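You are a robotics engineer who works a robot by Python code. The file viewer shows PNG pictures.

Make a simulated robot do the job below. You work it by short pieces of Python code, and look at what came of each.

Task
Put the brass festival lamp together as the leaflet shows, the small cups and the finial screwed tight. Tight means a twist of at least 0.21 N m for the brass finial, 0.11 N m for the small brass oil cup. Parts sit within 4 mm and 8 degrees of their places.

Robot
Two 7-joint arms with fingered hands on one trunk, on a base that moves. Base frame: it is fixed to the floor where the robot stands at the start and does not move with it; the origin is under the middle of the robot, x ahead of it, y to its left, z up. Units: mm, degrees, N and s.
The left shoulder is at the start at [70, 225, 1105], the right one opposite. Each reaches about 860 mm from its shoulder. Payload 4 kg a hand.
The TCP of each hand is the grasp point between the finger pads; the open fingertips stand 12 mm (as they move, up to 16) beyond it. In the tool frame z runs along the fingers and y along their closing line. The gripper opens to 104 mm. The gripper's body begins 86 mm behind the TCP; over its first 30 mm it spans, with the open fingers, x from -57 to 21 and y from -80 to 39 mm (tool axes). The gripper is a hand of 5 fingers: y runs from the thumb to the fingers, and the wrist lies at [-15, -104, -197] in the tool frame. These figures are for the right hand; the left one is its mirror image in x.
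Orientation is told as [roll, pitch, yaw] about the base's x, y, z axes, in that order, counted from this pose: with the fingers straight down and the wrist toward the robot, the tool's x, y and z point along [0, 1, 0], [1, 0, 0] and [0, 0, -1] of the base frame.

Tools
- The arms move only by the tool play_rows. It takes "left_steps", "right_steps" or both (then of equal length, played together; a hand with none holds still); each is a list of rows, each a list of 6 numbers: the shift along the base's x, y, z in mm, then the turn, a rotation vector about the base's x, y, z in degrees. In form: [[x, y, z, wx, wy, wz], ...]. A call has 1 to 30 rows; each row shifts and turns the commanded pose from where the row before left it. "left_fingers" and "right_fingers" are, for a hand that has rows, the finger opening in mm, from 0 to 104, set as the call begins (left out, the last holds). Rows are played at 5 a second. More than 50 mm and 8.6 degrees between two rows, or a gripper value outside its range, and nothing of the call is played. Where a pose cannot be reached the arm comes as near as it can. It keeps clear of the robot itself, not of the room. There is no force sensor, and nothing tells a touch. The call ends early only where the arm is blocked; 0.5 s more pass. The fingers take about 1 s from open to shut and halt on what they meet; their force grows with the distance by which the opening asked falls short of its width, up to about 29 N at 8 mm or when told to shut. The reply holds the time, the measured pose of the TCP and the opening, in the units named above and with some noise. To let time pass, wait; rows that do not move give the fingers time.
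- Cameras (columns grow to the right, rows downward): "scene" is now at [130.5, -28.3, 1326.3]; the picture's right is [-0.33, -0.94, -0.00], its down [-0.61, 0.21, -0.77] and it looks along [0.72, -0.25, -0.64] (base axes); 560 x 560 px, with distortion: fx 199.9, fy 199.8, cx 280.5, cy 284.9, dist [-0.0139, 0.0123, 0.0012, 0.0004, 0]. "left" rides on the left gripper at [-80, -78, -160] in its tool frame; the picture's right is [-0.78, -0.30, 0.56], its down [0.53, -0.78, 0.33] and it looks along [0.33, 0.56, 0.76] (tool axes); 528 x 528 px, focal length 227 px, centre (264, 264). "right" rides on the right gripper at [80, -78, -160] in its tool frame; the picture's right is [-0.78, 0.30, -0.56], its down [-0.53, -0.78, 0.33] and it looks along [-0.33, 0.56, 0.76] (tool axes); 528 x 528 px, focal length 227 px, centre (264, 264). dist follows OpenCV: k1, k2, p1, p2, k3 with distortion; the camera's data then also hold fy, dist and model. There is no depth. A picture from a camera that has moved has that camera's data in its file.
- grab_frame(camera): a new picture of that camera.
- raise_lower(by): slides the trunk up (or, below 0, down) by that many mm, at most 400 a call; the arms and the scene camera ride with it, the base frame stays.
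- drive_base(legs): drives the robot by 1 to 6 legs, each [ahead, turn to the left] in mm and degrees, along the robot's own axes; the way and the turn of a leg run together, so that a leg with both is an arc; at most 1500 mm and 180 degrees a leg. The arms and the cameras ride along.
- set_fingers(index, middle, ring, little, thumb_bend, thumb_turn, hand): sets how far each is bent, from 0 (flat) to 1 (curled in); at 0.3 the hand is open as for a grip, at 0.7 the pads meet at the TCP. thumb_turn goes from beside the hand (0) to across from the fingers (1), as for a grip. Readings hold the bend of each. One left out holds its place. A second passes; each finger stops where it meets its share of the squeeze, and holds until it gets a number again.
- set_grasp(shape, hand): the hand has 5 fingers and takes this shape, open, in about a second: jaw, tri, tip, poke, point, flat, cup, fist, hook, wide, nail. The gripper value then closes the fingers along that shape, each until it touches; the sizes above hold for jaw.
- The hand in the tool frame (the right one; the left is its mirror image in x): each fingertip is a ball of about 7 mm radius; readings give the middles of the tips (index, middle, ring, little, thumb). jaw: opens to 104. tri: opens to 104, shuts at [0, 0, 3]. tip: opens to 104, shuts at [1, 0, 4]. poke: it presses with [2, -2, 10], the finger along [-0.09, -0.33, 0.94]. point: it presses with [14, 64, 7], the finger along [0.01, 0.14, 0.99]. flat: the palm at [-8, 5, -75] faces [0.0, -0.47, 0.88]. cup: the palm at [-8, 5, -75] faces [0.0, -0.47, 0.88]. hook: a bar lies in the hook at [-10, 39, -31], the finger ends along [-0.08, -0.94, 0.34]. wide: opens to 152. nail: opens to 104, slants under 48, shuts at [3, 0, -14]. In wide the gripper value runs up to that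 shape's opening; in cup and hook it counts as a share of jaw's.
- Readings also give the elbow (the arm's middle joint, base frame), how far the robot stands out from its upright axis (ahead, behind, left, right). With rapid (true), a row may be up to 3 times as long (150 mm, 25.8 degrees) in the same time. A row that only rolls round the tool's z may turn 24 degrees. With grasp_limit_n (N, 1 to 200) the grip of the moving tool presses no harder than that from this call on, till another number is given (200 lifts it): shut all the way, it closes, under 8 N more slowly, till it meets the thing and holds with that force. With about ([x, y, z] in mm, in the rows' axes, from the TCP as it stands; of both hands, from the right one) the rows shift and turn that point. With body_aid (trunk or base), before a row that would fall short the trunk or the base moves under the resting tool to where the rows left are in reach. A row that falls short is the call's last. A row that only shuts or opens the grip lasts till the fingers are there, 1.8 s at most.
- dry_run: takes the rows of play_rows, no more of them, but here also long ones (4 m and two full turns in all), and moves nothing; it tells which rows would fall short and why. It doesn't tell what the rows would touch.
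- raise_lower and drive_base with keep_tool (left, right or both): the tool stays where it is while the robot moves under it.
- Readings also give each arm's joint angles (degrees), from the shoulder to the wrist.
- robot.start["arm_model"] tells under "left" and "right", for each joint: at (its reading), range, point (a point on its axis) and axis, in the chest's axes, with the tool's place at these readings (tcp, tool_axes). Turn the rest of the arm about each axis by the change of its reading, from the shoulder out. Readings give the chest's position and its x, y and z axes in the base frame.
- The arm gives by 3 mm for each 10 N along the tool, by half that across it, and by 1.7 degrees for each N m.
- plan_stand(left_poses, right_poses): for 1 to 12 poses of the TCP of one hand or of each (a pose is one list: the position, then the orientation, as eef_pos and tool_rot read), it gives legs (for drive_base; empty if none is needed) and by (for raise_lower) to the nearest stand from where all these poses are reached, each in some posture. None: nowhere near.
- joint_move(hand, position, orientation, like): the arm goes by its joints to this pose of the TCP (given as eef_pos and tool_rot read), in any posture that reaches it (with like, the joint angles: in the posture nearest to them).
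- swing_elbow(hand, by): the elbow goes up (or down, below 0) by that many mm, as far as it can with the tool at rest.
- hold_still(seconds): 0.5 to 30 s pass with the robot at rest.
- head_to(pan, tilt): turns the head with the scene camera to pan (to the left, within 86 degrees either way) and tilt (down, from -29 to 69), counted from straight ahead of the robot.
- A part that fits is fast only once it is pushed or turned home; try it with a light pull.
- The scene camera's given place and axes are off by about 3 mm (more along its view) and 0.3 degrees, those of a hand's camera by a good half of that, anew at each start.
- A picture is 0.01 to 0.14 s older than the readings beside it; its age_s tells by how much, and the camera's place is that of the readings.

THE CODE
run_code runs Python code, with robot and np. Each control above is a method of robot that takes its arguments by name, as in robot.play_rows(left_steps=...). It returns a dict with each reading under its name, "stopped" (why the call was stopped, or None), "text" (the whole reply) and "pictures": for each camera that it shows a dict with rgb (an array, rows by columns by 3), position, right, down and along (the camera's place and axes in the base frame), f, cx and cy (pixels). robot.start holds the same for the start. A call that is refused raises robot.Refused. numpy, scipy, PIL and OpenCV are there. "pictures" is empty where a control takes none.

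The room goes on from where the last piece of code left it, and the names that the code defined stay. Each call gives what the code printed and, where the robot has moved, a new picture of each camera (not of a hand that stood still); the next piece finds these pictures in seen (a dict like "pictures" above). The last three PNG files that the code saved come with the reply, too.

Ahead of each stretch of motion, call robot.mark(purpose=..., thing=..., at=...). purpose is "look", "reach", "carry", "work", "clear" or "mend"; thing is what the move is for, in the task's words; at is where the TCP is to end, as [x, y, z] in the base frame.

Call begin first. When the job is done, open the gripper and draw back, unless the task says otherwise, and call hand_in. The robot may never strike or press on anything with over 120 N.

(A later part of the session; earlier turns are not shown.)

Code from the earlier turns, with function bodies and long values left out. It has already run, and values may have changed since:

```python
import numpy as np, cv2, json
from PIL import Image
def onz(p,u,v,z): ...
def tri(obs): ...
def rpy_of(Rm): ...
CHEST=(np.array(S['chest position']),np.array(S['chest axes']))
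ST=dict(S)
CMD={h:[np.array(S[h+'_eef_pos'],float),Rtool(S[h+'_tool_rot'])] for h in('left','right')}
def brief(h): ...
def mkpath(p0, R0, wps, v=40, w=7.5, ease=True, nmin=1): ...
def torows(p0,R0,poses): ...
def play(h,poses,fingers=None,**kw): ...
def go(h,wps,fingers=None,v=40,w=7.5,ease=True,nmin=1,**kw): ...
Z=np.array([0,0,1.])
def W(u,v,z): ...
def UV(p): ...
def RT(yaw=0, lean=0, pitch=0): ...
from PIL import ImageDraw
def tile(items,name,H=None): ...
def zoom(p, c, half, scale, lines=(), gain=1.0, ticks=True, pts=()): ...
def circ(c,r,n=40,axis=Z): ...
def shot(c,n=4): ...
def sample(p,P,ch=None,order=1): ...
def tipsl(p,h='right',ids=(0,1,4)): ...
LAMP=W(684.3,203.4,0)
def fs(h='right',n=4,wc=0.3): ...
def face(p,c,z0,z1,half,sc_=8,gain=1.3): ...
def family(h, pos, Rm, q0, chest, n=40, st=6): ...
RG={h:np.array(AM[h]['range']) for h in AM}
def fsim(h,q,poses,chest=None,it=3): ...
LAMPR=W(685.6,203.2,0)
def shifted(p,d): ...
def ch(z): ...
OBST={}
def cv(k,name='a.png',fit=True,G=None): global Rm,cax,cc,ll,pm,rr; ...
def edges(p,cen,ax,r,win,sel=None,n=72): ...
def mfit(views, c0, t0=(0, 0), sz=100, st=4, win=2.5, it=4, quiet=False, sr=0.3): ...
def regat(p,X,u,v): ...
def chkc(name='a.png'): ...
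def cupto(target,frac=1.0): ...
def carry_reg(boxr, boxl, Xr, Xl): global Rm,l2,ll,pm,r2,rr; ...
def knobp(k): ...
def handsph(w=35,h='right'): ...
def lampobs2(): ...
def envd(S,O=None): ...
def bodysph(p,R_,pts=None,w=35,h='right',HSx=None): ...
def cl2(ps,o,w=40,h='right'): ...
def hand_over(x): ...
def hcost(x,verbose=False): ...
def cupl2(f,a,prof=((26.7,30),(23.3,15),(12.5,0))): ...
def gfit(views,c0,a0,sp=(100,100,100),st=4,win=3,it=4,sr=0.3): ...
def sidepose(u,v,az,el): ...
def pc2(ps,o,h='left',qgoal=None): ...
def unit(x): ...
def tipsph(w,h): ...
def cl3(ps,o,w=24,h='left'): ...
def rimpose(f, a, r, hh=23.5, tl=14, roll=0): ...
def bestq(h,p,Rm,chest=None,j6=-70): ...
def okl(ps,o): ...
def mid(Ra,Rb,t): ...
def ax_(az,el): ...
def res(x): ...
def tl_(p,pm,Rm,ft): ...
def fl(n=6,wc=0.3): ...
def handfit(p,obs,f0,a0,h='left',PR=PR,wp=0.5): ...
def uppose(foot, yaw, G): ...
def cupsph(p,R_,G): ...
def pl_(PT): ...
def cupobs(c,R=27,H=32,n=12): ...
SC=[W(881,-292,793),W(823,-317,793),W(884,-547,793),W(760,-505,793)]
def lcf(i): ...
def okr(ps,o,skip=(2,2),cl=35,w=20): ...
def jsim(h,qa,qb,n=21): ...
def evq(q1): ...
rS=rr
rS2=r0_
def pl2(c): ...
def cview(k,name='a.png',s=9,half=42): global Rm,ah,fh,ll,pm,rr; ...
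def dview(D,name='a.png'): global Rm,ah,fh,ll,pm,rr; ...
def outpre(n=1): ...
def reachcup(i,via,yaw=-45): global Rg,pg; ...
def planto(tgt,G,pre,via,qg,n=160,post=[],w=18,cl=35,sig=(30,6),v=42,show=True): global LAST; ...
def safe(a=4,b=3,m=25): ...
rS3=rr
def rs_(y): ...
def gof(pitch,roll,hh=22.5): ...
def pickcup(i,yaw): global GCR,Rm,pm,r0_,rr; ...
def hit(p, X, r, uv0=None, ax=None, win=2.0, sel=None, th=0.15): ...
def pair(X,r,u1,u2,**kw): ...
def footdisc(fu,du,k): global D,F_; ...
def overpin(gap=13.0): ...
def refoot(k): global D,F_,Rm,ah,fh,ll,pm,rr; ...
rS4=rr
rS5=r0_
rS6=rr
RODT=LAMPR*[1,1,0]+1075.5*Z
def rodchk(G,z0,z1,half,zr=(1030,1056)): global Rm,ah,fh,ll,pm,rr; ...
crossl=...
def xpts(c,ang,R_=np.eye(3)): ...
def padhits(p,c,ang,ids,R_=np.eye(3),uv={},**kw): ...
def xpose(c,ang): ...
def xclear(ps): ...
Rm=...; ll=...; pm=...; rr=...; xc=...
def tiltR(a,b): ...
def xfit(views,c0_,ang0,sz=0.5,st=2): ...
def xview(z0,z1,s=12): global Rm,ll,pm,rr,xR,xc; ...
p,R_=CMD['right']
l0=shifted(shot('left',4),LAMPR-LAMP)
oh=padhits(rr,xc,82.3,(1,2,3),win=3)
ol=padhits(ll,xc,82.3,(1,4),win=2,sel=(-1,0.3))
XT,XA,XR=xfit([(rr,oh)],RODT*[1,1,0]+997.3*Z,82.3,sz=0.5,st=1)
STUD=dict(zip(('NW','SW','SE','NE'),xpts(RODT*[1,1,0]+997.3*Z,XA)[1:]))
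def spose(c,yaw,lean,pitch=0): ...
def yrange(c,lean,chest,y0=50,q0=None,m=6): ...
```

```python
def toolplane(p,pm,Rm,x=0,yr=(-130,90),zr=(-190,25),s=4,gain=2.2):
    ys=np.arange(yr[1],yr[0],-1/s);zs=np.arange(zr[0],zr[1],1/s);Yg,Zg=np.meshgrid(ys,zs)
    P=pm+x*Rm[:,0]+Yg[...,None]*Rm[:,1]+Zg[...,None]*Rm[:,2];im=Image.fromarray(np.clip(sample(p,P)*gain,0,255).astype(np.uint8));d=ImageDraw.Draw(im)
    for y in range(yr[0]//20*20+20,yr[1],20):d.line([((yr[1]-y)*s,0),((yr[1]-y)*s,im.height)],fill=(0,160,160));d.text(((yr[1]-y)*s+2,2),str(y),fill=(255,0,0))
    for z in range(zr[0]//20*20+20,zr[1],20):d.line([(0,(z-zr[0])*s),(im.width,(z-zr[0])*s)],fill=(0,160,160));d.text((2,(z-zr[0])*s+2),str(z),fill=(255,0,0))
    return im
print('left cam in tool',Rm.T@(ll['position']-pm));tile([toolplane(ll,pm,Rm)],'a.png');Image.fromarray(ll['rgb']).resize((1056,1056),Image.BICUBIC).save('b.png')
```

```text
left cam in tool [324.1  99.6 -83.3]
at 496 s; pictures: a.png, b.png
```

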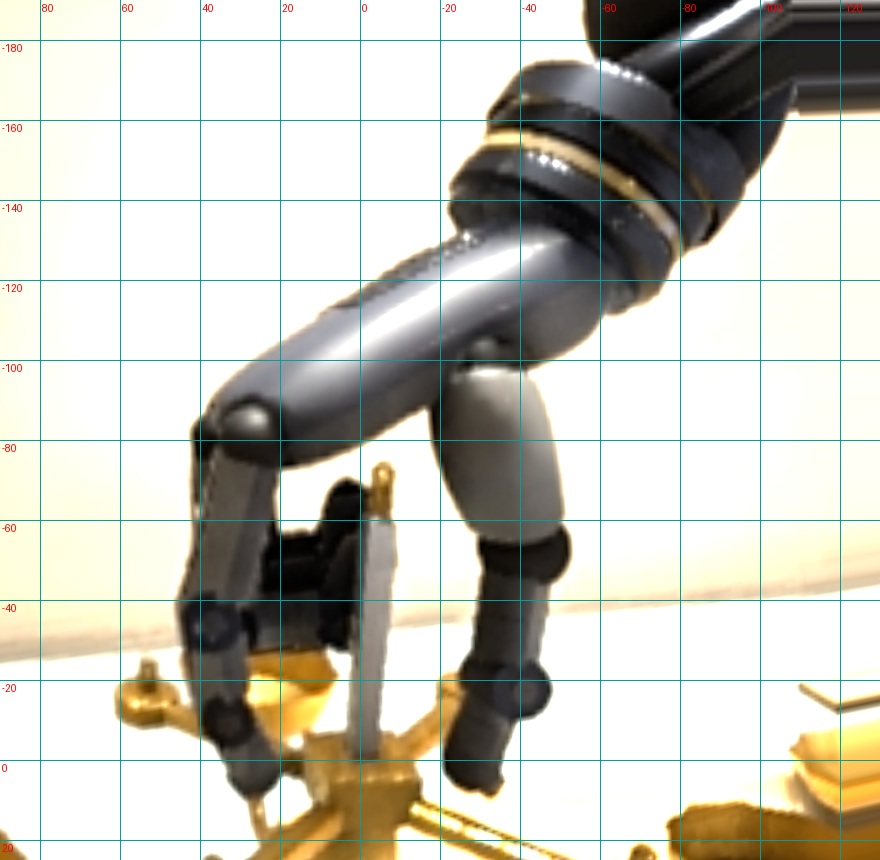

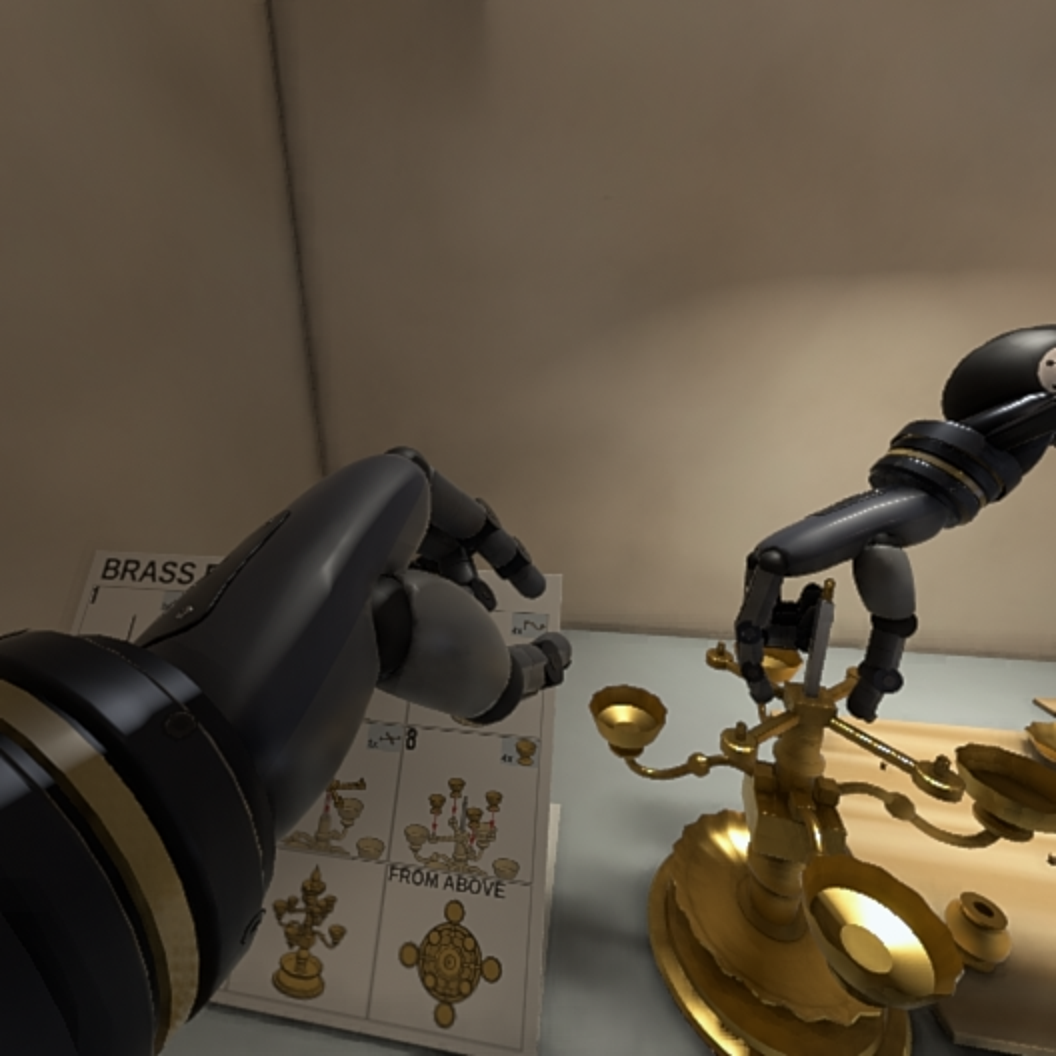

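```python
def stroke(c,q0,y0,lean,chest,lo=-40,hi=230,m=10):
    rg=RG['right'];out={}
    for sg in(1,-1):
        ys=np.arange(y0,(hi if sg>0 else lo)+sg,10*sg);o=fsim('right',q0,[spose(c,y,lean) for y in ys],chest)
        for y,(q,pts,e) in zip(ys,o):
            mm=np.minimum(q-rg[:,0],rg[:,1]-q);mm[3]+=4
            if e>0.5 or mm.min()<m or q[5]>-22:break
            out[int(y)]=(q,pts)
    return out
for tz in(1332,1390):
  C_=ch(tz)
  for k_ in STUD:
    c=STUD[k_]+12*Z;P_=spose(c,90,0);x_=bestq('right',*P_,chest=C_);fam=sorted(family('right',*P_,x_[0],C_,st=8),key=lambda t:t[1][3][2])
    print(tz,k_)
    seen_=set()
    for q,pts in fam:
        o=stroke(c,q,90,0,C_)
        if not o:continue
        a,b=min(o),max(o)
        if b-a>=130 and (a,b) not in seen_:seen_.add((a,b));print('   ',(a,b),'q90',q.round(),'elb',pts[3].round(),'J6',round(max(v[0][5] for v in o.values())))
```

```text
1332 NW
    (20, 150) q90 [ 25.   6. -29. 108.  33. -90. -17.] elb [ 561.  -93. 1040.] J6 -90
    (20, 160) q90 [ 27.  10. -32. 108.  36. -87. -13.] elb [ 580. -105. 1048.] J6 -87
    (20, 170) q90 [ 29.  14. -36. 108.  39. -84.  -9.] elb [ 598. -116. 1058.] J6 -84
    (30, 170) q90 [ 32.  17. -41. 108.  41. -82.  -6.] elb [ 617. -126. 1070.] J6 -81
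    (30, 180) q90 [ 35.  20. -45. 108.  44. -79.  -2.] elb [ 634. -134. 1083.] J6 -78
    (30, 190) q90 [ 42.  26. -54. 108.  48. -72.   4.] elb [ 665. -146. 1113.] J6 -71
    (30, 200) q90 [ 53.  31. -69. 108.  53. -63.  12.] elb [ 702. -154. 1164.] J6 -60
    (20, 210) q90 [ 62.  33. -79. 108.  56. -56.  17.] elb [ 720. -153. 1200.] J6 -53
    (20, 220) q90 [ 70.  34. -90. 108.  58. -50.  23.] elb [ 734. -148. 1237.] J6 -45
    (10, 230) q90 [  83.   32. -105.  108.   60.  -40.   31.] elb [ 745. -134. 1292.] J6 -33
1332 SW
    (30, 160) q90 [ 18.  25. -29. 124.  44. -86. -10.] elb [ 582. -204. 1050.] J6 -86
    (30, 170) q90 [ 21.  29. -33. 124.  46. -83.  -6.] elb [ 600. -215. 1063.] J6 -82
    (40, 180) q90 [ 27.  36. -42. 124.  49. -76.  -0.] elb [ 632. -232. 1094.] J6 -75
    (30, 190) q90 [ 34.  41. -51. 124.  51. -70.   6.] elb [ 660. -243. 1127.] J6 -68
    (30, 200) q90 [ 43.  45. -61. 124.  53. -63.  11.] elb [ 683. -247. 1160.] J6 -61
    (30, 210) q90 [ 47.  47. -67. 124.  53. -61.  13.] elb [ 693. -248. 1176.] J6 -58
    (30, 220) q90 [ 56.  49. -77. 124.  54. -55.  18.] elb [ 709. -246. 1207.] J6 -51
    (30, 230) q90 [ 66.  50. -88. 124.  54. -50.  23.] elb [ 722. -241. 1239.] J6 -44
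    (20, 230) q90 [ 75.  49. -99. 124.  54. -45.  28.] elb [ 732. -233. 1269.] J6 -37
1332 SE
    (0, 130) q90 [ 20.  15. -11. 110.  44. -95. -31.] elb [ 570. -155. 1039.] J6 -93
    (10, 140) q90 [ 22.  24. -18. 110.  51. -88. -25.] elb [ 598. -188. 1058.] J6 -87
    (20, 150) q90 [ 24.  28. -22. 110.  53. -84. -22.] elb [ 612. -203. 1070.] J6 -84
    (20, 160) q90 [ 28.  35. -31. 110.  58. -77. -17.] elb [ 638. -228. 1098.] J6 -77
    (20, 170) q90 [ 34.  42. -41. 110.  62. -70. -13.] elb [ 662. -245. 1130.] J6 -70
    (20, 180) q90 [ 41.  47. -51. 110.  66. -63.  -9.] elb [ 681. -256. 1162.] J6 -63
    (10, 190) q90 [ 49.  50. -62. 110.  69. -57.  -6.] elb [ 697. -261. 1193.] J6 -57
    (10, 200) q90 [ 62.  53. -79. 110.  72. -48.  -2.] elb [ 715. -262. 1237.] J6 -48
    (10, 210) q90 [ 72.  54. -90. 110.  74. -42.   0.] elb [ 724. -258. 1265.] J6 -42
    (0, 210) q90 [ 76.  53. -96. 110.  75. -40.   2.] elb [ 727. -255. 1279.] J6 -40
    (0, 220) q90 [  81.   53. -102.  110.   76.  -37.    3.] elb [ 731. -251. 1293.] J6 -37
    (0, 230) q90 [  85.   52. -108.  110.   77.  -34.    4.] elb [ 734. -246. 1308.] J6 -34
    (-10, 230) q90 [  94.   50. -119.  110.   79.  -28.    7.] elb [ 738. -234. 1338.] J6 -28
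1332 NE
    (0, 140) q90 [ 31.   9. -20.  95.  39. -88. -28.] elb [ 596.  -88. 1062.] J6 -87
    (0, 150) q90 [ 33.  12. -24.  95.  43. -86. -25.] elb [ 611. -102. 1069.] J6 -85
    (10, 160) q90 [ 34.  16. -29.  95.  46. -83. -22.] elb [ 626. -115. 1078.] J6 -82
    (10, 170) q90 [ 42.  25. -43.  95.  55. -73. -14.] elb [ 666. -146. 1115.] J6 -73
    (10, 180) q90 [ 48.  30. -53.  95.  61. -66. -10.] elb [ 689. -159. 1144.] J6 -66
    (10, 190) q90 [ 62.  36. -74.  95.  70. -53.  -3.] elb [ 724. -170. 1209.] J6 -53
    (0, 190) q90 [ 66.  37. -80.  95.  72. -50.  -1.] elb [ 730. -170. 1225.] J6 -50
    (-10, 200) q90 [ 78.  37. -97.  95.  78. -40.   3.] elb [ 743. -163. 1275.] J6 -40
    (-20, 200) q90 [  90.   35. -113.   95.   85.  -30.    5.] elb [ 748. -147. 1325.] J6 -30
    (-30, 200) q90 [  97.   32. -124.   95.   90.  -23.    6.] elb [ 746. -130. 1357.] J6 -23
1390 NW
    (30, 160) q90 [ 18.   4. -27. 102.  29. -83. -24.] elb [ 527. -101. 1082.] J6 -82
    (20, 170) q90 [ 20.   8. -31. 102.  32. -81. -20.] elb [ 546. -113. 1088.] J6 -80
    (10, 180) q90 [ 23.  12. -35. 102.  35. -78. -16.] elb [ 565. -124. 1096.] J6 -78
    (0, 180) q90 [ 25.  15. -39. 102.  37. -75. -13.] elb [ 584. -133. 1105.] J6 -75
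    (0, 190) q90 [ 28.  18. -43. 102.  39. -73.  -9.] elb [ 603. -141. 1117.] J6 -72
    (10, 190) q90 [ 31.  21. -48. 102.  41. -70.  -5.] elb [ 620. -147. 1129.] J6 -69
    (10, 200) q90 [ 34.  24. -53. 102.  43. -67.  -2.] elb [ 637. -152. 1143.] J6 -66
    (10, 210) q90 [ 42.  28. -63. 102.  47. -61.   4.] elb [ 666. -158. 1172.] J6 -59
    (20, 210) q90 [ 46.  29. -68. 102.  48. -58.   7.] elb [ 679. -158. 1188.] J6 -56
    (20, 220) q90 [ 54.  32. -78. 102.  50. -52.  14.] elb [ 701. -156. 1221.] J6 -48
    (10, 220) q90 [ 58.  32. -83. 102.  51. -49.  17.] elb [ 711. -153. 1238.] J6 -45
    (10, 230) q90 [ 62.  32. -89. 102.  52. -46.  20.] elb [ 719. -149. 1255.] J6 -41
1390 SW
    (20, 150) q90 [  6.  13. -20. 118.  35. -86. -26.] elb [ 501. -182. 1072.] J6 -84
    (10, 160) q90 [  8.  18. -23. 118.  37. -83. -22.] elb [ 521. -197. 1079.] J6 -82
    (0, 170) q90 [ 10.  22. -27. 118.  39. -80. -18.] elb [ 540. -210. 1089.] J6 -80
    (-10, 170) q90 [ 13.  26. -31. 118.  41. -77. -15.] elb [ 560. -221. 1100.] J6 -77
    (0, 180) q90 [ 15.  29. -35. 118.  42. -74. -11.] elb [ 578. -230. 1112.] J6 -73
    (10, 190) q90 [ 18.  33. -40. 118.  44. -71.  -8.] elb [ 596. -238. 1125.] J6 -70
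    (20, 200) q90 [ 25.  39. -49. 118.  46. -65.  -1.] elb [ 629. -248. 1154.] J6 -63
    (20, 210) q90 [ 33.  43. -59. 118.  47. -59.   5.] elb [ 656. -252. 1184.] J6 -57
    (20, 220) q90 [ 38.  45. -65. 118.  47. -56.   8.] elb [ 668. -252. 1199.] J6 -54
    (20, 230) q90 [ 46.  47. -75. 118.  48. -51.  14.] elb [ 689. -248. 1228.] J6 -47
1390 SE
    (10, 140) q90 [ 15.  15. -11. 105.  42. -87. -37.] elb [ 546. -165. 1086.] J6 -83
    (0, 150) q90 [ 16.  19. -15. 105.  45. -83. -34.] elb [ 560. -182. 1093.] J6 -81
    (-20, 160) q90 [ 17.  23. -19. 105.  48. -80. -30.] elb [ 575. -197. 1103.] J6 -79
    (-10, 170) q90 [ 21.  31. -28. 105.  53. -73. -25.] elb [ 605. -223. 1127.] J6 -73
    (0, 180) q90 [ 26.  37. -37. 105.  57. -66. -19.] elb [ 632. -241. 1155.] J6 -66
    (0, 190) q90 [ 36.  45. -53. 105.  62. -56. -13.] elb [ 667. -256. 1200.] J6 -56
    (0, 200) q90 [ 44.  48. -64. 105.  65. -50.  -9.] elb [ 686. -259. 1229.] J6 -50
    (0, 210) q90 [ 53.  50. -76. 105.  67. -45.  -6.] elb [ 702. -257. 1257.] J6 -45
    (0, 220) q90 [ 57.  51. -81. 105.  68. -42.  -4.] elb [ 708. -255. 1271.] J6 -42
    (0, 230) q90 [ 61.  51. -87. 105.  69. -39.  -2.] elb [ 714. -252. 1285.] J6 -39
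    (-10, 230) q90 [  79.   49. -110.  105.   71.  -28.    5.] elb [ 734. -233. 1340.] J6 -27
1390 NE
    (20, 160) q90 [ 26.   6. -18.  89.  36. -82. -35.] elb [ 569.  -90. 1103.] J6 -79
    (10, 160) q90 [ 27.  10. -22.  89.  40. -80. -32.] elb [ 584. -103. 1109.] J6 -78
    (0, 170) q90 [ 29.  13. -27.  89.  43. -77. -29.] elb [ 599. -116. 1116.] J6 -76
    (-10, 170) q90 [ 31.  17. -32.  89.  46. -74. -26.] elb [ 614. -127. 1125.] J6 -73
    (-20, 180) q90 [ 33.  20. -36.  89.  49. -71. -23.] elb [ 628. -137. 1136.] J6 -71
    (-10, 180) q90 [ 36.  23. -41.  89.  52. -68. -20.] elb [ 642. -146. 1148.] J6 -68
    (0, 190) q90 [ 42.  28. -51.  89.  57. -62. -15.] elb [ 668. -158. 1175.] J6 -62
    (0, 200) q90 [ 56.  34. -73.  89.  66. -49.  -7.] elb [ 709. -167. 1234.] J6 -49
    (-10, 200) q90 [ 63.  35. -85.  89.  70. -43.  -3.] elb [ 723. -164. 1265.] J6 -43
    (-20, 200) q90 [  79.   34. -107.   89.   78.  -30.    3.] elb [ 742. -145. 1328.] J6 -30
at 496 s; pictures: none, as the robot has not moved
```

```python
SP=((13.3,0),(13.3,1.2),(9,5.5),(9,11),(13,14),(16,20),(17.8,27.6))
def scl(c,a=Z,prof=SP):return [circ(c+h_*a,r_,40,a) for r_,h_ in prof]
SC[0]=W(887.9,-292.6,791.3);SC[1]=W(831.1,-318.1,791.3)
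def side_(p,c,half=24,H=34,s=14,gain=1.6):
    # the picture mapped onto a plane through c that faces the camera, upright
    d=unit(c-p['position']);e=unit(np.cross(d,Z));up=np.cross(e,d);ys=np.arange(-half,half,1/s);zs=np.arange(H,-12,-1/s);Yg,Zg=np.meshgrid(ys,zs)
    im=Image.fromarray(np.clip(sample(p,c+Yg[...,None]*e+Zg[...,None]*up)*gain,0,255).astype(np.uint8));print('elev',np.degrees(np.arcsin(-d[2])).round(1));return im
tile([zoom(rS2,SC[1]+14*Z,(45,42),9,gain=1.6,lines=scl(SC[1])),zoom(rS5,SC[3]+14*Z,(36,42),9,gain=1.6)],'a.png')
tile([zoom(rS4,(263,390),(26,26),14,gain=1.6),zoom(rS6,(275,388),(26,26),14,gain=1.6)],'b.png')
tile([zoom(rS,(55,150),(48,42),7,gain=1.6),zoom(rS3,(108,262),(42,36),8,gain=1.6)],'c.png')
```

```text
at 496 s; pictures: a.png, b.png, c.png
```

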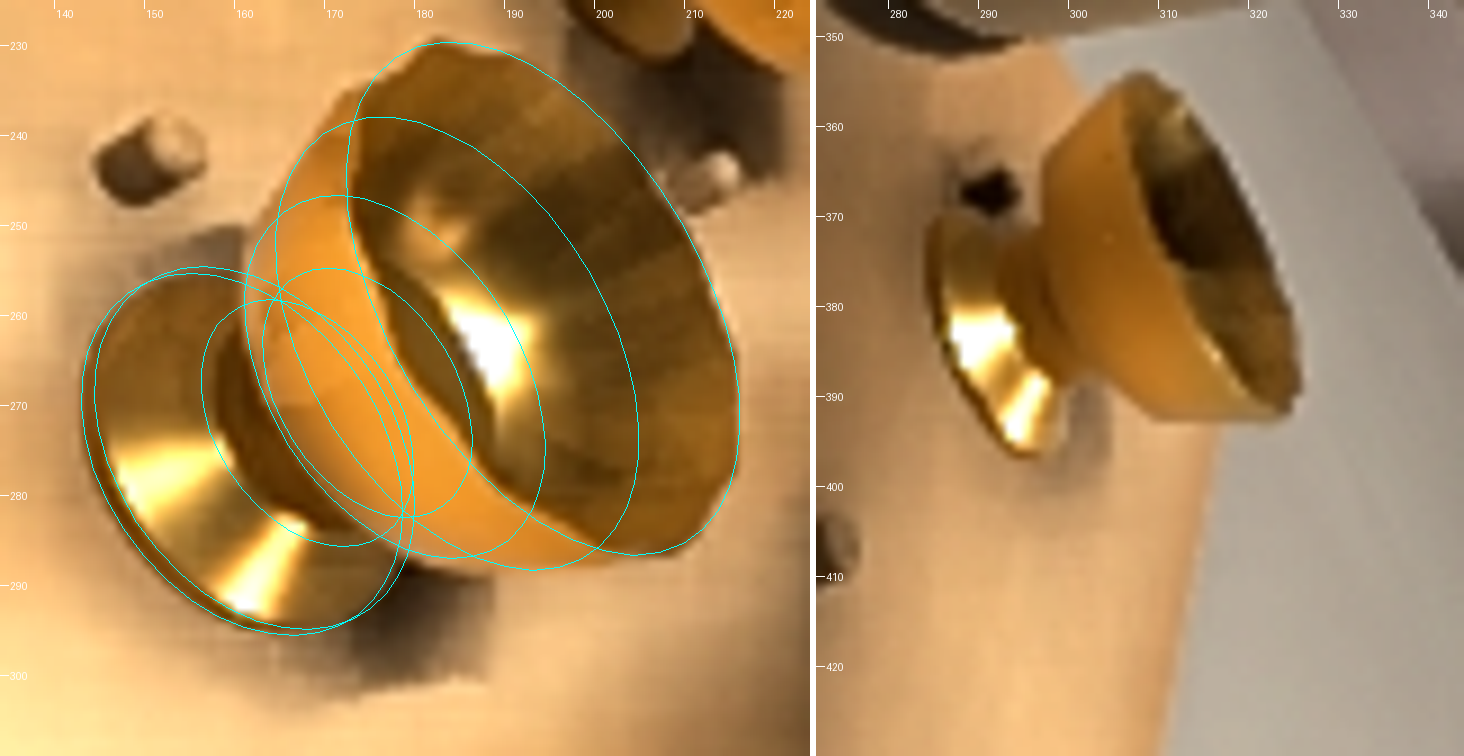

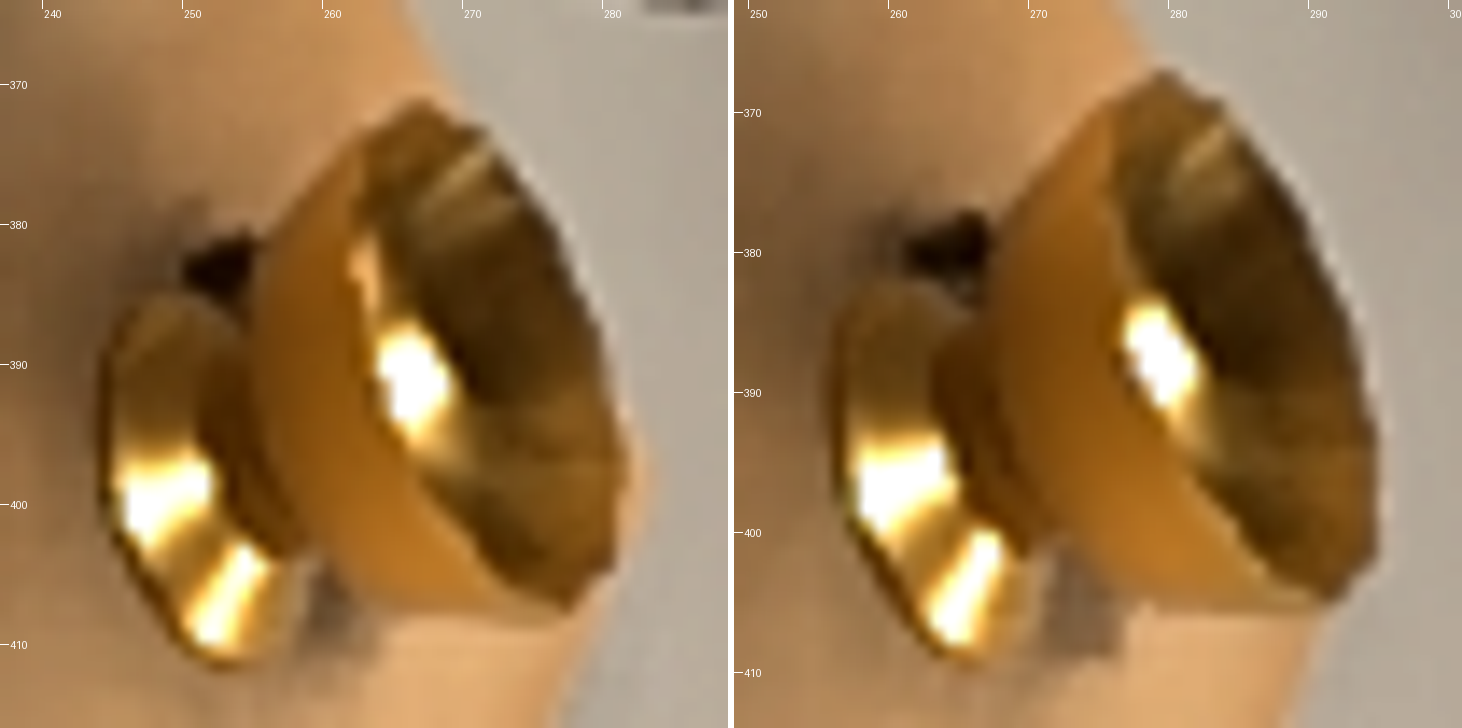

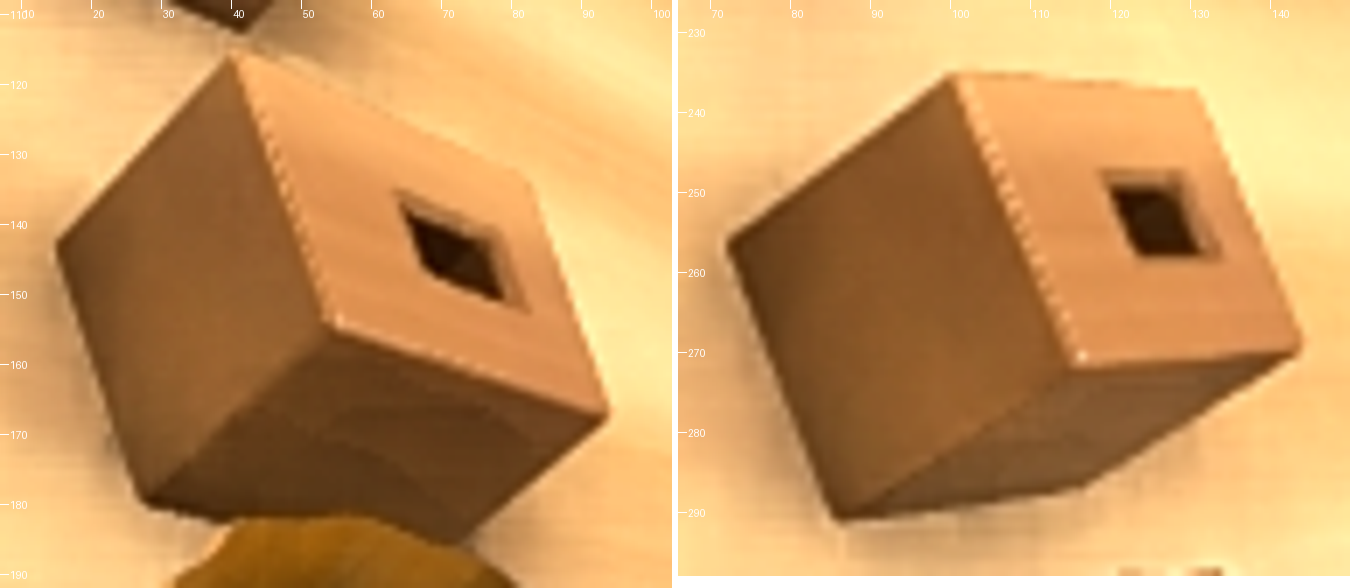

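```python
SP=((13.3,0),(13.3,1.2),(8.3,5.8),(8.3,11),(14.5,17.3),(17.8,27.6))
for nm,(a,b) in (('SC3',((272,389.5),(316,373))),('SC2',((231,278),(262,257.5)))):
    print(nm,UV(tri([(rS4,*a),(rS5,*b)])[0]),UV(onz(rS4,*a,818.9)),UV(onz(rS5,*b,818.9)))
BK=[tri([(rS,*a),(rS3,*b)])[0] for a,b in(((40,115),(100.5,235)),((82.5,133.5),(131,237.3)),((94,167),(144,270)),((54,155),(115,272)))];print(UV(np.array(BK)))
print([UV(onz(rS4,*q,824)).round() for q in((174,243),(146,193))])
```

```text
SC3 [ 764.5 -517.3  817. ] [ 765.2 -513.8  818.9] [ 766.7 -511.8  818.9]
SC2 [ 901.  -561.1  814.9] [ 899.3 -552.7  818.9] [ 897.6 -547.5  818.9]
[[ 949.7 -290.1  822.1]
 [ 950.9 -314.3  821.8]
 [ 922.9 -313.4  822.7]
 [ 923.2 -291.4  820.9]]
[array([ 941., -466.,  824.]), array([1002., -461.,  824.])]
at 496 s; pictures: none, as the robot has not moved
```

```python
SC[2]=W(899.5,-553,791.3);SC[3]=W(765.2,-514,791.3)
for i in range(4):OBST['sc%d'%i]=cupobs(SC[i],19,29,10)
OBST['blocks']=[np.r_[W(u_+a,v_+b,812),11] for u_,v_ in((936.5,-302),(997,-299),(938,-464),(1000,-460)) for a in(-6,6) for b in(-5,5)]
OBST['board']=[np.r_[W(695.5,61.4,815),17],np.r_[W(921.2,72.6,830),18],np.r_[W(912.7,-191.4,790),35]]
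OBST['cross']=[np.r_[RODT*[1,1,0]+990*Z,14]]+[np.r_[RODT*[1,1,0]*(1-t_)+STUD[k_]*[1,1,0]*t_+987*Z,4] for k_ in STUD for t_ in(.3,.4,.5,.6,.7,.8)]+[np.r_[STUD[k_]-2*Z,10] for k_ in STUD]
def tipsph(w,h):
    t=w/2+7;S=[]
    def chain(P):
        for a,b in zip(P[:-1],P[1:]):
            for s in np.linspace(0,1,4)[:-1]:S.append(np.array(a,float)*(1-s)+np.array(b,float)*s)
        S.append(np.array(P[-1],float))
    chain([(0,t,3,7),(3,t*.8+12,-11,7.5),(7,t*.55+23,-35,8.5),(12,30,-83,12)])
    for x,dz in((-10,0),(-28,-5),(-44,-11)):chain([(x*.85,-6,-50+dz,7),(x*.9,0,-35+dz,8),(x,22,-36+dz,9),(x*1.05,27,-84,12)])
    chain([(0,-t,3,8.5),(0,-t*.85-16,-18,9),(0,-t*.55-26,-52,12),(0,-t*.3-27,-75,17),(0,-33,-98,17)])
    for x in(3,-38):chain([(x,20,-88,18),(x,-15,-105,19),(x*.5-6,-50,-122,22)])
    S+=[np.array([-15,-58,-145,42.]),np.array([-15,-104,-197,42.]),np.array([84,-84,-168,27.])]
    chain([(70,-92,-175,12),(10,-90,-175,14)])
    S=np.array(S)
    if h=='left':S[:,0]*=-1
    return S
def strokeq(k_,ez):
    c=STUD[k_]+12*Z;P_=spose(c,90,0);x_=bestq('right',*P_);fam=family('right',*P_,x_[0],CHEST,st=4);fam=[t for t in fam if t[0][0]<100 and t[0][2]<0]
    q=min(fam,key=lambda t:abs(t[1][3][2]-ez))[0];return q,stroke(c,q,90,0,CHEST,m=5)
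k='NW';q90,o=strokeq(k,1195)
for y in sorted(o)[::2]:print(y,o[y][0].round(),o[y][1][3].round(),cl3([spose(STUD[k]+10*Z,y,0)],[(0,o[y][1])],34,'right').T[0][:3])
def carrywps(i,k_,yp,y1=190):
    a=SC[i]+9.3*Z;b=STUD[k_]+(10+7+8)*Z
    return [spose(a+45*Z,yp,0),spose((a*.7+b*.3)*[1,1,0]+990*Z,yp+(y1-yp)*.3,0),spose((a*.3+b*.7)*[1,1,0]+W(-25,0,1095),yp+(y1-yp)*.7,0),spose(b+W(-15,-25,60),y1-8,0),spose(b,y1,0)]
for yp in(30,60,90):
    wp=carrywps(1,k,yp);ps=mkpath(*wp[-1],wp[-2::-1]+[spose(SC[1]+9.3*Z,yp,0)],40,8);oo=fsim('right',o[190][0],ps);Q=np.array([x_[0] for x_ in oo]);rg=RG['right']
    print(yp,len(ps),oo[-1][0].round(),oo[-1][1][3].round(),'margin',np.minimum(Q-rg[:,0],rg[:,1]-Q).min(0).round(),'J6',Q[:,5].max().round(),'e',round(max(x_[2] for x_ in oo),1))
```

```text
20 [  51.   15.  -73.  109.   17. -105.   85.] [ 669.  -73. 1133.] [  3. 127.  97.]
40 [ 53.  22. -74. 113.  22. -91.  71.] [ 687. -107. 1148.] [  8. 130.  93.]
60 [ 55.  28. -75. 113.  32. -76.  53.] [ 702. -135. 1165.] [  8. 124.  93.]
80 [ 58.  32. -76. 110.  46. -62.  30.] [ 712. -151. 1183.] [  8. 119.  96.]
100 [ 62.  33. -78. 104.  66. -55.   1.] [ 720. -152. 1201.] [  5. 114.  87.]
120 [ 65.  31. -79.  96.  85. -57. -29.] [ 724. -137. 1211.] [  2. 109.  85.]
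140 [ 66.  26. -78.  87.  98. -66. -55.] [ 723. -110. 1213.] [  3. 106.  91.]
160 [ 68.  20. -78.  77. 105. -78. -77.] [ 717.  -74. 1217.] [  6. 107.  97.]
180 [ 70.  14. -80.  68. 107. -90. -95.] [ 707.  -36. 1225.] [  8. 107. 102.]
200 [  72.    7.  -83.   60.  106. -101. -113.] [ 693.    0. 1235.] [  8. 105.  94.]
220 [  74.    1.  -87.   55.  103. -108. -130.] [ 679.   29. 1244.] [  8. 107.  90.]
30 23 [ 111.  105. -146.   90.  163.   -3.  -85.] [ 537. -458. 1291.] margin [59. 36.  1. 27.  1. 19. 74.] J6 -1.0 e 177.0
60 21 [  19.   79.  -78.   62.  163.  -34. -119.] [ 616. -406. 1257.] margin [85. 36. 52. 32.  1. 19. 52.] J6 -30.0 e 99.2
90 21 [  28.   71.  -82.   46.  163.  -58. -128.] [ 635. -377. 1224.] margin [94. 36. 63. 36.  1. 19. 44.] J6 -53.0 e 6.7
at 496 s; pictures: none, as the robot has not moved
```

```python
def carrywps(i,k_,yp,f1,f2,y1=190,du=0):
    a=SC[i]+9.3*Z;b=STUD[k_]+(10+7+8)*Z
    return [spose(a+45*Z,yp,0),spose((a*.65+b*.35)*[1,1,0]+W(du,0,1010),yp+(y1-yp)*f1,0),spose((a*.25+b*.75)*[1,1,0]+W(du*.5-20,0,1105),yp+(y1-yp)*f2,0),spose(b+W(-10,-10,70),y1-20,0),spose(b,y1,0)]
def backtest(i,k_,q190,yps=(-40,-20,0,20),y1=190):
  rg=RG['right'];R_=[]
  for yp in yps:
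    for f1,f2 in((0.1,0.35),(0.2,0.5),(0.3,0.65),(0.1,0.6)):
      for du in(0,-50):
        wp=carrywps(i,k_,yp,f1,f2,y1,du);ps=mkpath(*wp[-1],wp[-2::-1]+[spose(SC[i]+9.3*Z,yp,0)],42,8.3);oo=fsim('right',q190,ps);Q=np.array([x_[0] for x_ in oo]);m=np.minimum(Q-rg[:,0],rg[:,1]-Q)
        R_.append((min(m.min(),-Q[:,5].max())-max(x_[2] for x_ in oo)*5-0.3*len(ps),yp,f1,f2,du,len(ps),oo[-1][0].round(),oo[-1][1][3].round(),m.min(0).round(),Q[:,5].max().round()))
  R_.sort(key=lambda t:-t[0])
  for t in R_[:6]:print(round(t[0]),*t[1:])
for ez in(1130,1195):
    q90,o=strokeq(k,ez);print(ez,min(o),max(o))
    for i in(1,2):print('cup',i);backtest(i,k,o[190][0],(-60,-40,-20,0,20))
```

```text
1130 20 200
cup 1
4 0 0.3 0.65 0 25 [  48.   83. -114.   88.  -17.  -25.  139.] [ 626. -405. 1286.] [91. 34. 33. 18. 63. 13. 33.] -17.0
4 -20 0.3 0.65 0 28 [ 29.  81. -90.  91.   6. -39. 130.] [ 621. -406. 1272.] [93. 34. 57. 13. 63. 13. 42.] -28.0
2 0 0.2 0.5 0 27 [ 28.  83. -92.  88. -15. -25. 133.] [ 616. -412. 1281.] [92. 34. 55. 10. 63. 13. 39.] -25.0
1 0 0.3 0.65 -50 25 [  57.   82. -125.   88.  -19.  -26.  142.] [ 631. -401. 1289.] [92. 34. 22.  9. 63. 13. 30.] -18.0
0 -40 0.3 0.65 0 30 [ 21.  78. -76.  91.  20. -53. 130.] [ 620. -401. 1252.] [87. 34. 71. 10. 63. 13. 42.] -39.0
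-1 0 0.1 0.6 0 30 [ 17.  83. -80.  88. -13. -24. 130.] [ 611. -415. 1278.] [83. 34. 67.  8. 63. 13. 42.] -24.0
cup 2
2 -60 0.3 0.65 0 33 [  43.   69. -120.   37.   87.  -19.   95.] [ 651. -361. 1228.] [96. 34. 26. 13. 63. 13. 63.] -19.0
-4 -60 0.3 0.65 -50 33 [  49.   67. -134.   37.   96.  -17.   94.] [ 660. -352. 1230.] [95. 29. 10.  6. 63. 13. 61.] -17.0
-5 -40 0.1 0.6 0 36 [  30.   72. -102.   38.   90.   -7.   69.] [ 631. -382. 1228.] [96. 34. 45.  8. 63. 13. 62.] -7.0
-6 -40 0.2 0.5 0 33 [  35.   72. -112.   38.   95.   -5.   69.] [ 637. -378. 1230.] [98. 34. 35.  6. 63. 13. 65.] -5.0
-8 -60 0.1 0.6 0 38 [ 25.  70. -83.  37.  70. -26.  91.] [ 629. -378. 1216.] [91. 34. 64.  4. 63. 13. 54.] -26.0
-9 -60 0.2 0.5 0 35 [ 26.  70. -85.  37.  71. -26.  91.] [ 631. -377. 1217.] [92. 34. 62.  2. 63. 13. 58.] -26.0
1195 20 220
cup 1
5 -20 0.3 0.65 0 28 [  51.   80. -115.   91.    5.  -39.  135.] [ 634. -397. 1280.] [95. 36. 32. 13. 53. 20. 37.] -31.0
2 0 0.3 0.65 0 25 [  66.   81. -136.   88.  -21.  -27.  146.] [ 639. -395. 1293.] [95. 36. 11. 18. 53. 20. 26.] -19.0
2 0 0.2 0.5 0 27 [  52.   82. -119.   88.  -18.  -26.  140.] [ 628. -403. 1287.] [95. 36. 28. 10. 53. 20. 32.] -25.0
1 -40 0.3 0.65 0 30 [  44.   78. -104.   91.   21.  -51.  137.] [ 639. -389. 1266.] [95. 36. 43. 10. 53. 20. 35.] -41.0
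-1 0 0.1 0.6 0 30 [  42.   83. -108.   88.  -17.  -25.  137.] [ 623. -407. 1284.] [95. 36. 39.  8. 53. 20. 35.] -25.0
-3 -20 0.2 0.5 0 29 [  42.   81. -105.   91.    5.  -39.  133.] [ 628. -401. 1276.] [95. 36. 42.  6. 53. 20. 39.] -39.0
cup 2
-3 -60 0.3 0.65 0 33 [  50.   67. -136.   37.   97.  -16.   94.] [ 661. -351. 1230.] [92. 35.  8. 13. 53. 20. 62.] -16.0
-8 -60 0.1 0.6 0 38 [  39.   70. -111.   37.   83.  -21.   94.] [ 646. -366. 1226.] [95. 36. 36.  4. 53. 20. 58.] -21.0
-9 -60 0.2 0.5 0 35 [  41.   69. -115.   37.   85.  -20.   94.] [ 648. -364. 1227.] [95. 36. 32.  2. 53. 20. 62.] -20.0
-13 -40 0.2 0.5 0 33 [  49.   68. -145.   38.   64.    2.  118.] [ 658. -356. 1233.] [95. 36.  2.  6. 53. 20. 54.] 2.0
-32 -40 0.1 0.6 -50 36 [  50.   68. -146.   38.   68.    3.  115.] [ 659. -355. 1233.] [95. 34.  1.  1. 53. 20. 57.] 3.0
-77 -40 0.2 0.5 -50 33 [  49.   68. -142.   38.   53.    2.  128.] [ 656. -359. 1233.] [95. 29.  3.  1. 53. 20. 44.] 2.0
at 496 s; pictures: none, as the robot has not moved
```

```python
def fwd(i,k_,yp,pre,p0=None,q0=None,f=(0.3,0.65),y1=190,show=True):
    p0=p0 or CMD['right'];q0=np.array(ST['right_joint angles']) if q0 is None else q0;rg=RG['right'];y0=rpy_of(p0[1])[2]+11.8
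    a=SC[i]+9.3*Z;wp=list(pre)+[spose((a*.3+RODT*.7)*[1,1,0]+1085*Z,y0+(yp-y0)*.55,0),spose((a*.7+RODT*.3)*[1,1,0]+980*Z,y0+(yp-y0)*.85,0),spose(a+50*Z,yp,0)]
    ps1=mkpath(*p0,wp,42,8.3);o1=fsim('right',q0,ps1);o2=fsim('right',o1[-1][0],mkpath(*ps1[-1],[spose(a,yp,0)],15,8))
    ps3=mkpath(*spose(a,yp,0),carrywps(i,k_,yp,*f,y1),42,8.3);o3=fsim('right',o2[-1][0],ps3)
    Q=np.array([x_[0] for x_ in o1+o2+o3]);m=np.minimum(Q-rg[:,0],rg[:,1]-Q);st_=stroke(STUD[k_]+12*Z,o3[-1][0],y1,0,CHEST,m=7)
    if show:print(i,k_,yp,len(ps1),len(ps3),'pick',o2[-1][0].round(),'stud',o3[-1][0].round(),'m',m.min(0).round(),'J6',Q[:,5].max().round(),'e',round(max(x_[2] for x_ in o1+o2+o3),1),'stroke',st_ and (min(st_),max(st_)))
    return ps1,o1,ps3,o3
p,R_=CMD['right'];pre=[(p-35*R_[:,2],R_,15),(p-70*R_[:,2]-12*R_[:,0],R_,28)]
for yp in(-45,-30,-15,0,15):
    for f in((0.3,0.65),(0.15,0.5)):fwd(1,'NW',yp,pre,f=f,y1=180)
```

```text
1 NW -45 24 30 pick [-11.  70. -32.  91.  19. -60. 118.] stud [-65. 146.  53.  82. -28.  63.  69.] m [ 1.  1. 93.  6. 92.  5. 50.] J6 63.0 e 220.5 stroke {}
1 NW -45 24 32 pick [-11.  70. -32.  91.  19. -60. 118.] stud [  61.   10.  -61.   69.   92. -102.  -92.] m [51. 33. 86.  2. 70.  5. 50.] J6 -60.0 e 0.1 stroke (20, 190)
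1 NW -30 23 28 pick [-12.  75. -38.  92.  14. -48. 117.] stud [-65. 146.  53.  82. -28.  63.  69.] m [ 1.  1. 92.  5. 92. 12. 51.] J6 63.0 e 220.6 stroke {}
1 NW -30 23 30 pick [-12.  75. -38.  92.  14. -48. 117.] stud [  61.   10.  -61.   69.   92. -103.  -92.] m [51. 33. 86.  3. 71. 12. 51.] J6 -48.0 e 0.1 stroke (20, 190)
1 NW -15 23 26 pick [-10.  79. -45.  91.   5. -36. 117.] stud [-65. 146.  53.  82. -28.  63.  69.] m [ 1.  1. 92.  5. 92. 21. 51.] J6 63.0 e 220.6 stroke {}
1 NW -15 23 29 pick [-10.  79. -45.  91.   5. -36. 117.] stud [  60.   10.  -59.   69.   90. -103.  -92.] m [53. 33. 88.  5. 72. 12. 51.] J6 -36.0 e 0.1 stroke (20, 190)
1 NW 0 22 24 pick [ -4.  82. -56.  88.  -9. -24. 122.] stud [-65. 146.  53.  82. -28.  63.  69.] m [ 1.  1. 91.  6. 92. 28. 48.] J6 63.0 e 220.6 stroke {}
1 NW 0 22 27 pick [ -4.  82. -56.  88.  -9. -24. 122.] stud [-65. 146.  53.  82. -28.  63.  69.] m [ 1.  1. 91.  6. 92. 28. 48.] J6 63.0 e 220.2 stroke {}
1 NW 15 21 23 pick [ 12.  84. -76.  84. -42. -14. 146.] stud [-65. 146.  53.  82. -28.  63.  69.] m [ 1.  1. 71.  8. 92. 34. 26.] J6 63.0 e 220.6 stroke {}
1 NW 15 21 26 pick [ 12.  84. -76.  84. -42. -14. 146.] stud [-65. 146.  53.  82. -28.  63.  69.] m [ 1.  1. 70.  8. 92. 34. 26.] J6 63.0 e 220.2 stroke {}
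at 496 s; pictures: none, as the robot has not moved
```

```python
def ysearch(st,pre,via,post,w=34,n=220,seed=0,cl=28,skip=(2,2),qg=None,extra=None,lean=0,sig=(35,35,25,18),qw=0.4):
    # via: (position, yaw); st: (pos,R,q)
    rs=np.random.default_rng(seed);rg=RG['right'];O=lampobs2();H=tipsph(w,'right');H=np.r_[H,[[0,0,-4,19]]]
    def ev(x):
        wps=list(pre)+[spose(p+d[:3],y+d[3],lean) for (p,y),d in zip(via,x)]+list(post);ps=mkpath(st[0],st[1],wps,42,8.3);o=fsim('right',st[2],ps)
        Q=np.array([t[0] for t in o]);m=np.minimum(Q-rg[:,0],rg[:,1]-Q);m[:,3]*=1.6;P=np.array([p for p,_ in ps])
        c=np.clip(20-m,0,None).max(0).sum()*2+max(t[2] for t in o)*5+np.clip(Q[:,5].max()+28,0,None)*2+len(ps)*1.5+np.linalg.norm(np.diff(P,axis=0),axis=1).sum()*0.05
        if c<400:
            for (p,R_),t in list(zip(ps,o))[skip[0]:len(ps)-skip[1]]:
                d=envd(bodysph(p,R_,t[1],HSx=H),O);c+=np.clip(cl-min(d[0].min(),d[1].min(),d[2].min()),0,None)*1.5
        else:c+=500
        if qg is not None:c+=np.linalg.norm(Q[-1]-qg)*qw
        if extra:c+=extra(ps,o)
        return c,ps,o
    x=np.zeros((len(via),4));b=ev(x)
    for k_ in range(n):
        y=x+rs.normal(0,1,x.shape)*np.array(sig)*(1-0.7*k_/n)*(rs.random(x.shape)<0.45);e=ev(y)
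        if e[0]<b[0]:b,x=e,y
    c,ps,o=b;print('cost',round(c),'rows',len(ps))
    for (p,R_),t in list(zip(ps,o))[::3]+[(ps[-1],o[-1])]:print(UV(p).round(),round((rpy_of(R_)[2]+11.8+90)%360-90),t[0].round(),t[1][3].round(),round(t[2],1))
    cc_=cl3(ps,o,w,'right');print(cc_[:2]);global LAST;LAST=(ps,o,cc_);return ps,o
def now():return (CMD['right'][0],CMD['right'][1],np.array(ST['right_joint angles']))
i=1;yp=-25;a=SC[i]+9.3*Z
psA,oA_=ysearch(now(),pre,[(W(770,60,1070),45),(W(820,-180,960),0)],[spose(a+50*Z,yp,0)],w=40,skip=(4,1))
qp=fsim('right',oA_[-1][0],mkpath(*psA[-1],[spose(a,yp,0),spose(a+25*Z,yp,0)],15,8))[-1][0];LA=LAST
b_=STUD['NW']+25*Z
def carryplan(st,k_,y1=180,**kw):
    b_=STUD[k_]+25*Z;a=st[0];y0=(rpy_of(st[1])[2]+11.8)
    ex=lambda ps,o:(lambda s:(min(s)-20)*0.8 if s else 100)(stroke(STUD[k_]+12*Z,o[-1][0],y1,0,CHEST,lo=20,hi=y1,m=9))
    return ysearch(st,[(a+25*Z,st[1],25)],[((a*.6+b_*.4)*[1,1,0]+W(30,0,1000),y0+(y1-y0)*.15),((a*.2+b_*.8)*[1,1,0]+W(40,0,1100),y0+(y1-y0)*.5)],[spose(b_+W(5,-15,75),y1-30,0),spose(b_+20*Z,y1-4,0),spose(b_,y1,0)],w=20,skip=(2,4),extra=ex,**kw)
psB,oB=carryplan((*spose(a+25*Z,yp,0),qp),'NW',n=150);s=stroke(STUD['NW']+12*Z,oB[-1][0],180,0,CHEST,m=8);print(min(s),max(s))
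```

```text
cost 60 rows 19
[ 687.  203. 1002.] 81 [ 37.  35. -44. 103.  67. -68.   1.] [ 663. -206. 1118.] 0.0
[ 712.  199. 1053.] 81 [ 43.  36. -41. 103.  72. -73.   1.] [ 682. -200. 1140.] 0.0
[ 745.   95. 1026.] 61 [ 29.  53. -37. 119.  55. -67.  20.] [ 653. -307. 1160.] 0.0
[770. -13. 991.] 39 [  9.  69. -29. 127.  36. -60.  46.] [ 613. -388. 1208.] 0.0
[ 789. -119.  953.] 15 [-15.  83. -20. 125.  22. -53.  81.] [ 599. -424. 1284.] 0.0
[ 812. -228.  899.] -7 [-28.  90. -22. 114.  13. -48. 111.] [ 607. -423. 1318.] 0.1
[ 831. -318.  854.] -25 [-29.  85. -23. 100.  16. -46. 118.] [ 593. -430. 1291.] 0.0
[ 831. -318.  854.] -25 [-29.  85. -23. 100.  16. -46. 118.] [ 593. -430. 1291.] 0.0
[[  6.  11.  16.  24.  33.  33.  39.  70.  92. 116. 144. 173. 161. 130. 106.  92.  60.  34.  25.]
 [147. 157. 168. 188. 207. 227. 244. 248. 253. 261. 271. 281. 290. 299. 309. 293. 272. 251. 240.]]
cost 93 rows 27
[ 831. -318.  841.] -25 [-27.  81. -23.  98.  15. -46. 115.] [ 584. -432. 1272.] 0.0
[ 831. -231.  851.] -4 [-19.  77. -25. 103.  12. -44.  96.] [ 581. -427. 1248.] 0.0
[ 832. -127.  848.] 21 [ -2.  69. -36. 102.  19. -38.  66.] [ 592. -401. 1202.] 0.0
[812. -42. 874.] 45 [ 15.  67. -48. 105.  36. -34.  36.] [ 620. -378. 1200.] 0.0
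[766.  19. 938.] 70 [ 29.  69. -56. 113.  59. -39.   5.] [ 644. -366. 1221.] 0.0
[ 720.   79. 1002.] 95 [ 42.  62. -57. 115.  78. -53. -19.] [ 673. -325. 1214.] 0.0
[ 674.  140. 1066.] 120 [ 55.  49. -58. 112.  90. -70. -34.] [ 709. -247. 1208.] 0.0
[ 642.  209. 1109.] 144 [ 65.  31. -61.  99.  99. -84. -49.] [ 727. -138. 1218.] 0.0
[ 647.  251. 1056.] 168 [ 66.  17. -66.  77. 101. -93. -78.] [ 710.  -61. 1210.] 0.0
[ 645.  256. 1019.] 180 [ 65.  12. -70.  69.  99. -97. -93.] [ 698.  -35. 1203.] 0.0
[[ 11.  25.  35.  54.  44.  50.  68.  88. 106. 111. 121.  98.  74.  54.  38.  35.  36.  45.  34.  38.  45.  34.  28.  26.  29.  32.  14.]
 [228. 240. 240. 241. 242. 244. 246. 237. 224. 224. 225. 226. 228. 231. 234. 239. 241. 231. 223. 218. 218. 204. 179. 161. 144. 126. 109.]]
30 200
at 496 s; pictures: none, as the robot has not moved
```

```python
d_=robot.dry_run(right_steps=torows(*CMD['right'],psA));print(d_['text'][:120])
if d_['text'].startswith('every row'):
    robot.mark(purpose='reach',thing='small oil cup',at=[float(v) for v in spose(a,yp,0)[0]])
    play('right',psA,fingers=46);brief('right');rr=fs('right',6);ll=shifted(shot('left',8),LAMPR-LAMP);lX=ll
    tile([zoom(rr,SC[1]+14*Z,(45,42),9,gain=1.2,lines=scl(SC[1],prof=SP)+tipsl(rr,ids=(0,4))),zoom(ll,RODT-85*Z,(85,55),5,gain=1.3,lines=crossl(RODT*[1,1,0]+997.3*Z,XA))],'a.png')
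```

```text
every row is in reach
right fingertips at the last pose, as now bent (base frame): [[770.0, -497.0, 850.0], [740.0, -485
right t 500.4 pos [747.8, -479.0, 854.0] rot [0.2, 0.2, -36.8] w 45.1 q [-28.7, 85.1, -23.4, 100.5, 15.7, -45.7, 118.5] err [-0.5  2.6  0.1] [ 0.3  0.  -0. ] stopped None
at 500 s; pictures: scene, right, a.png
```

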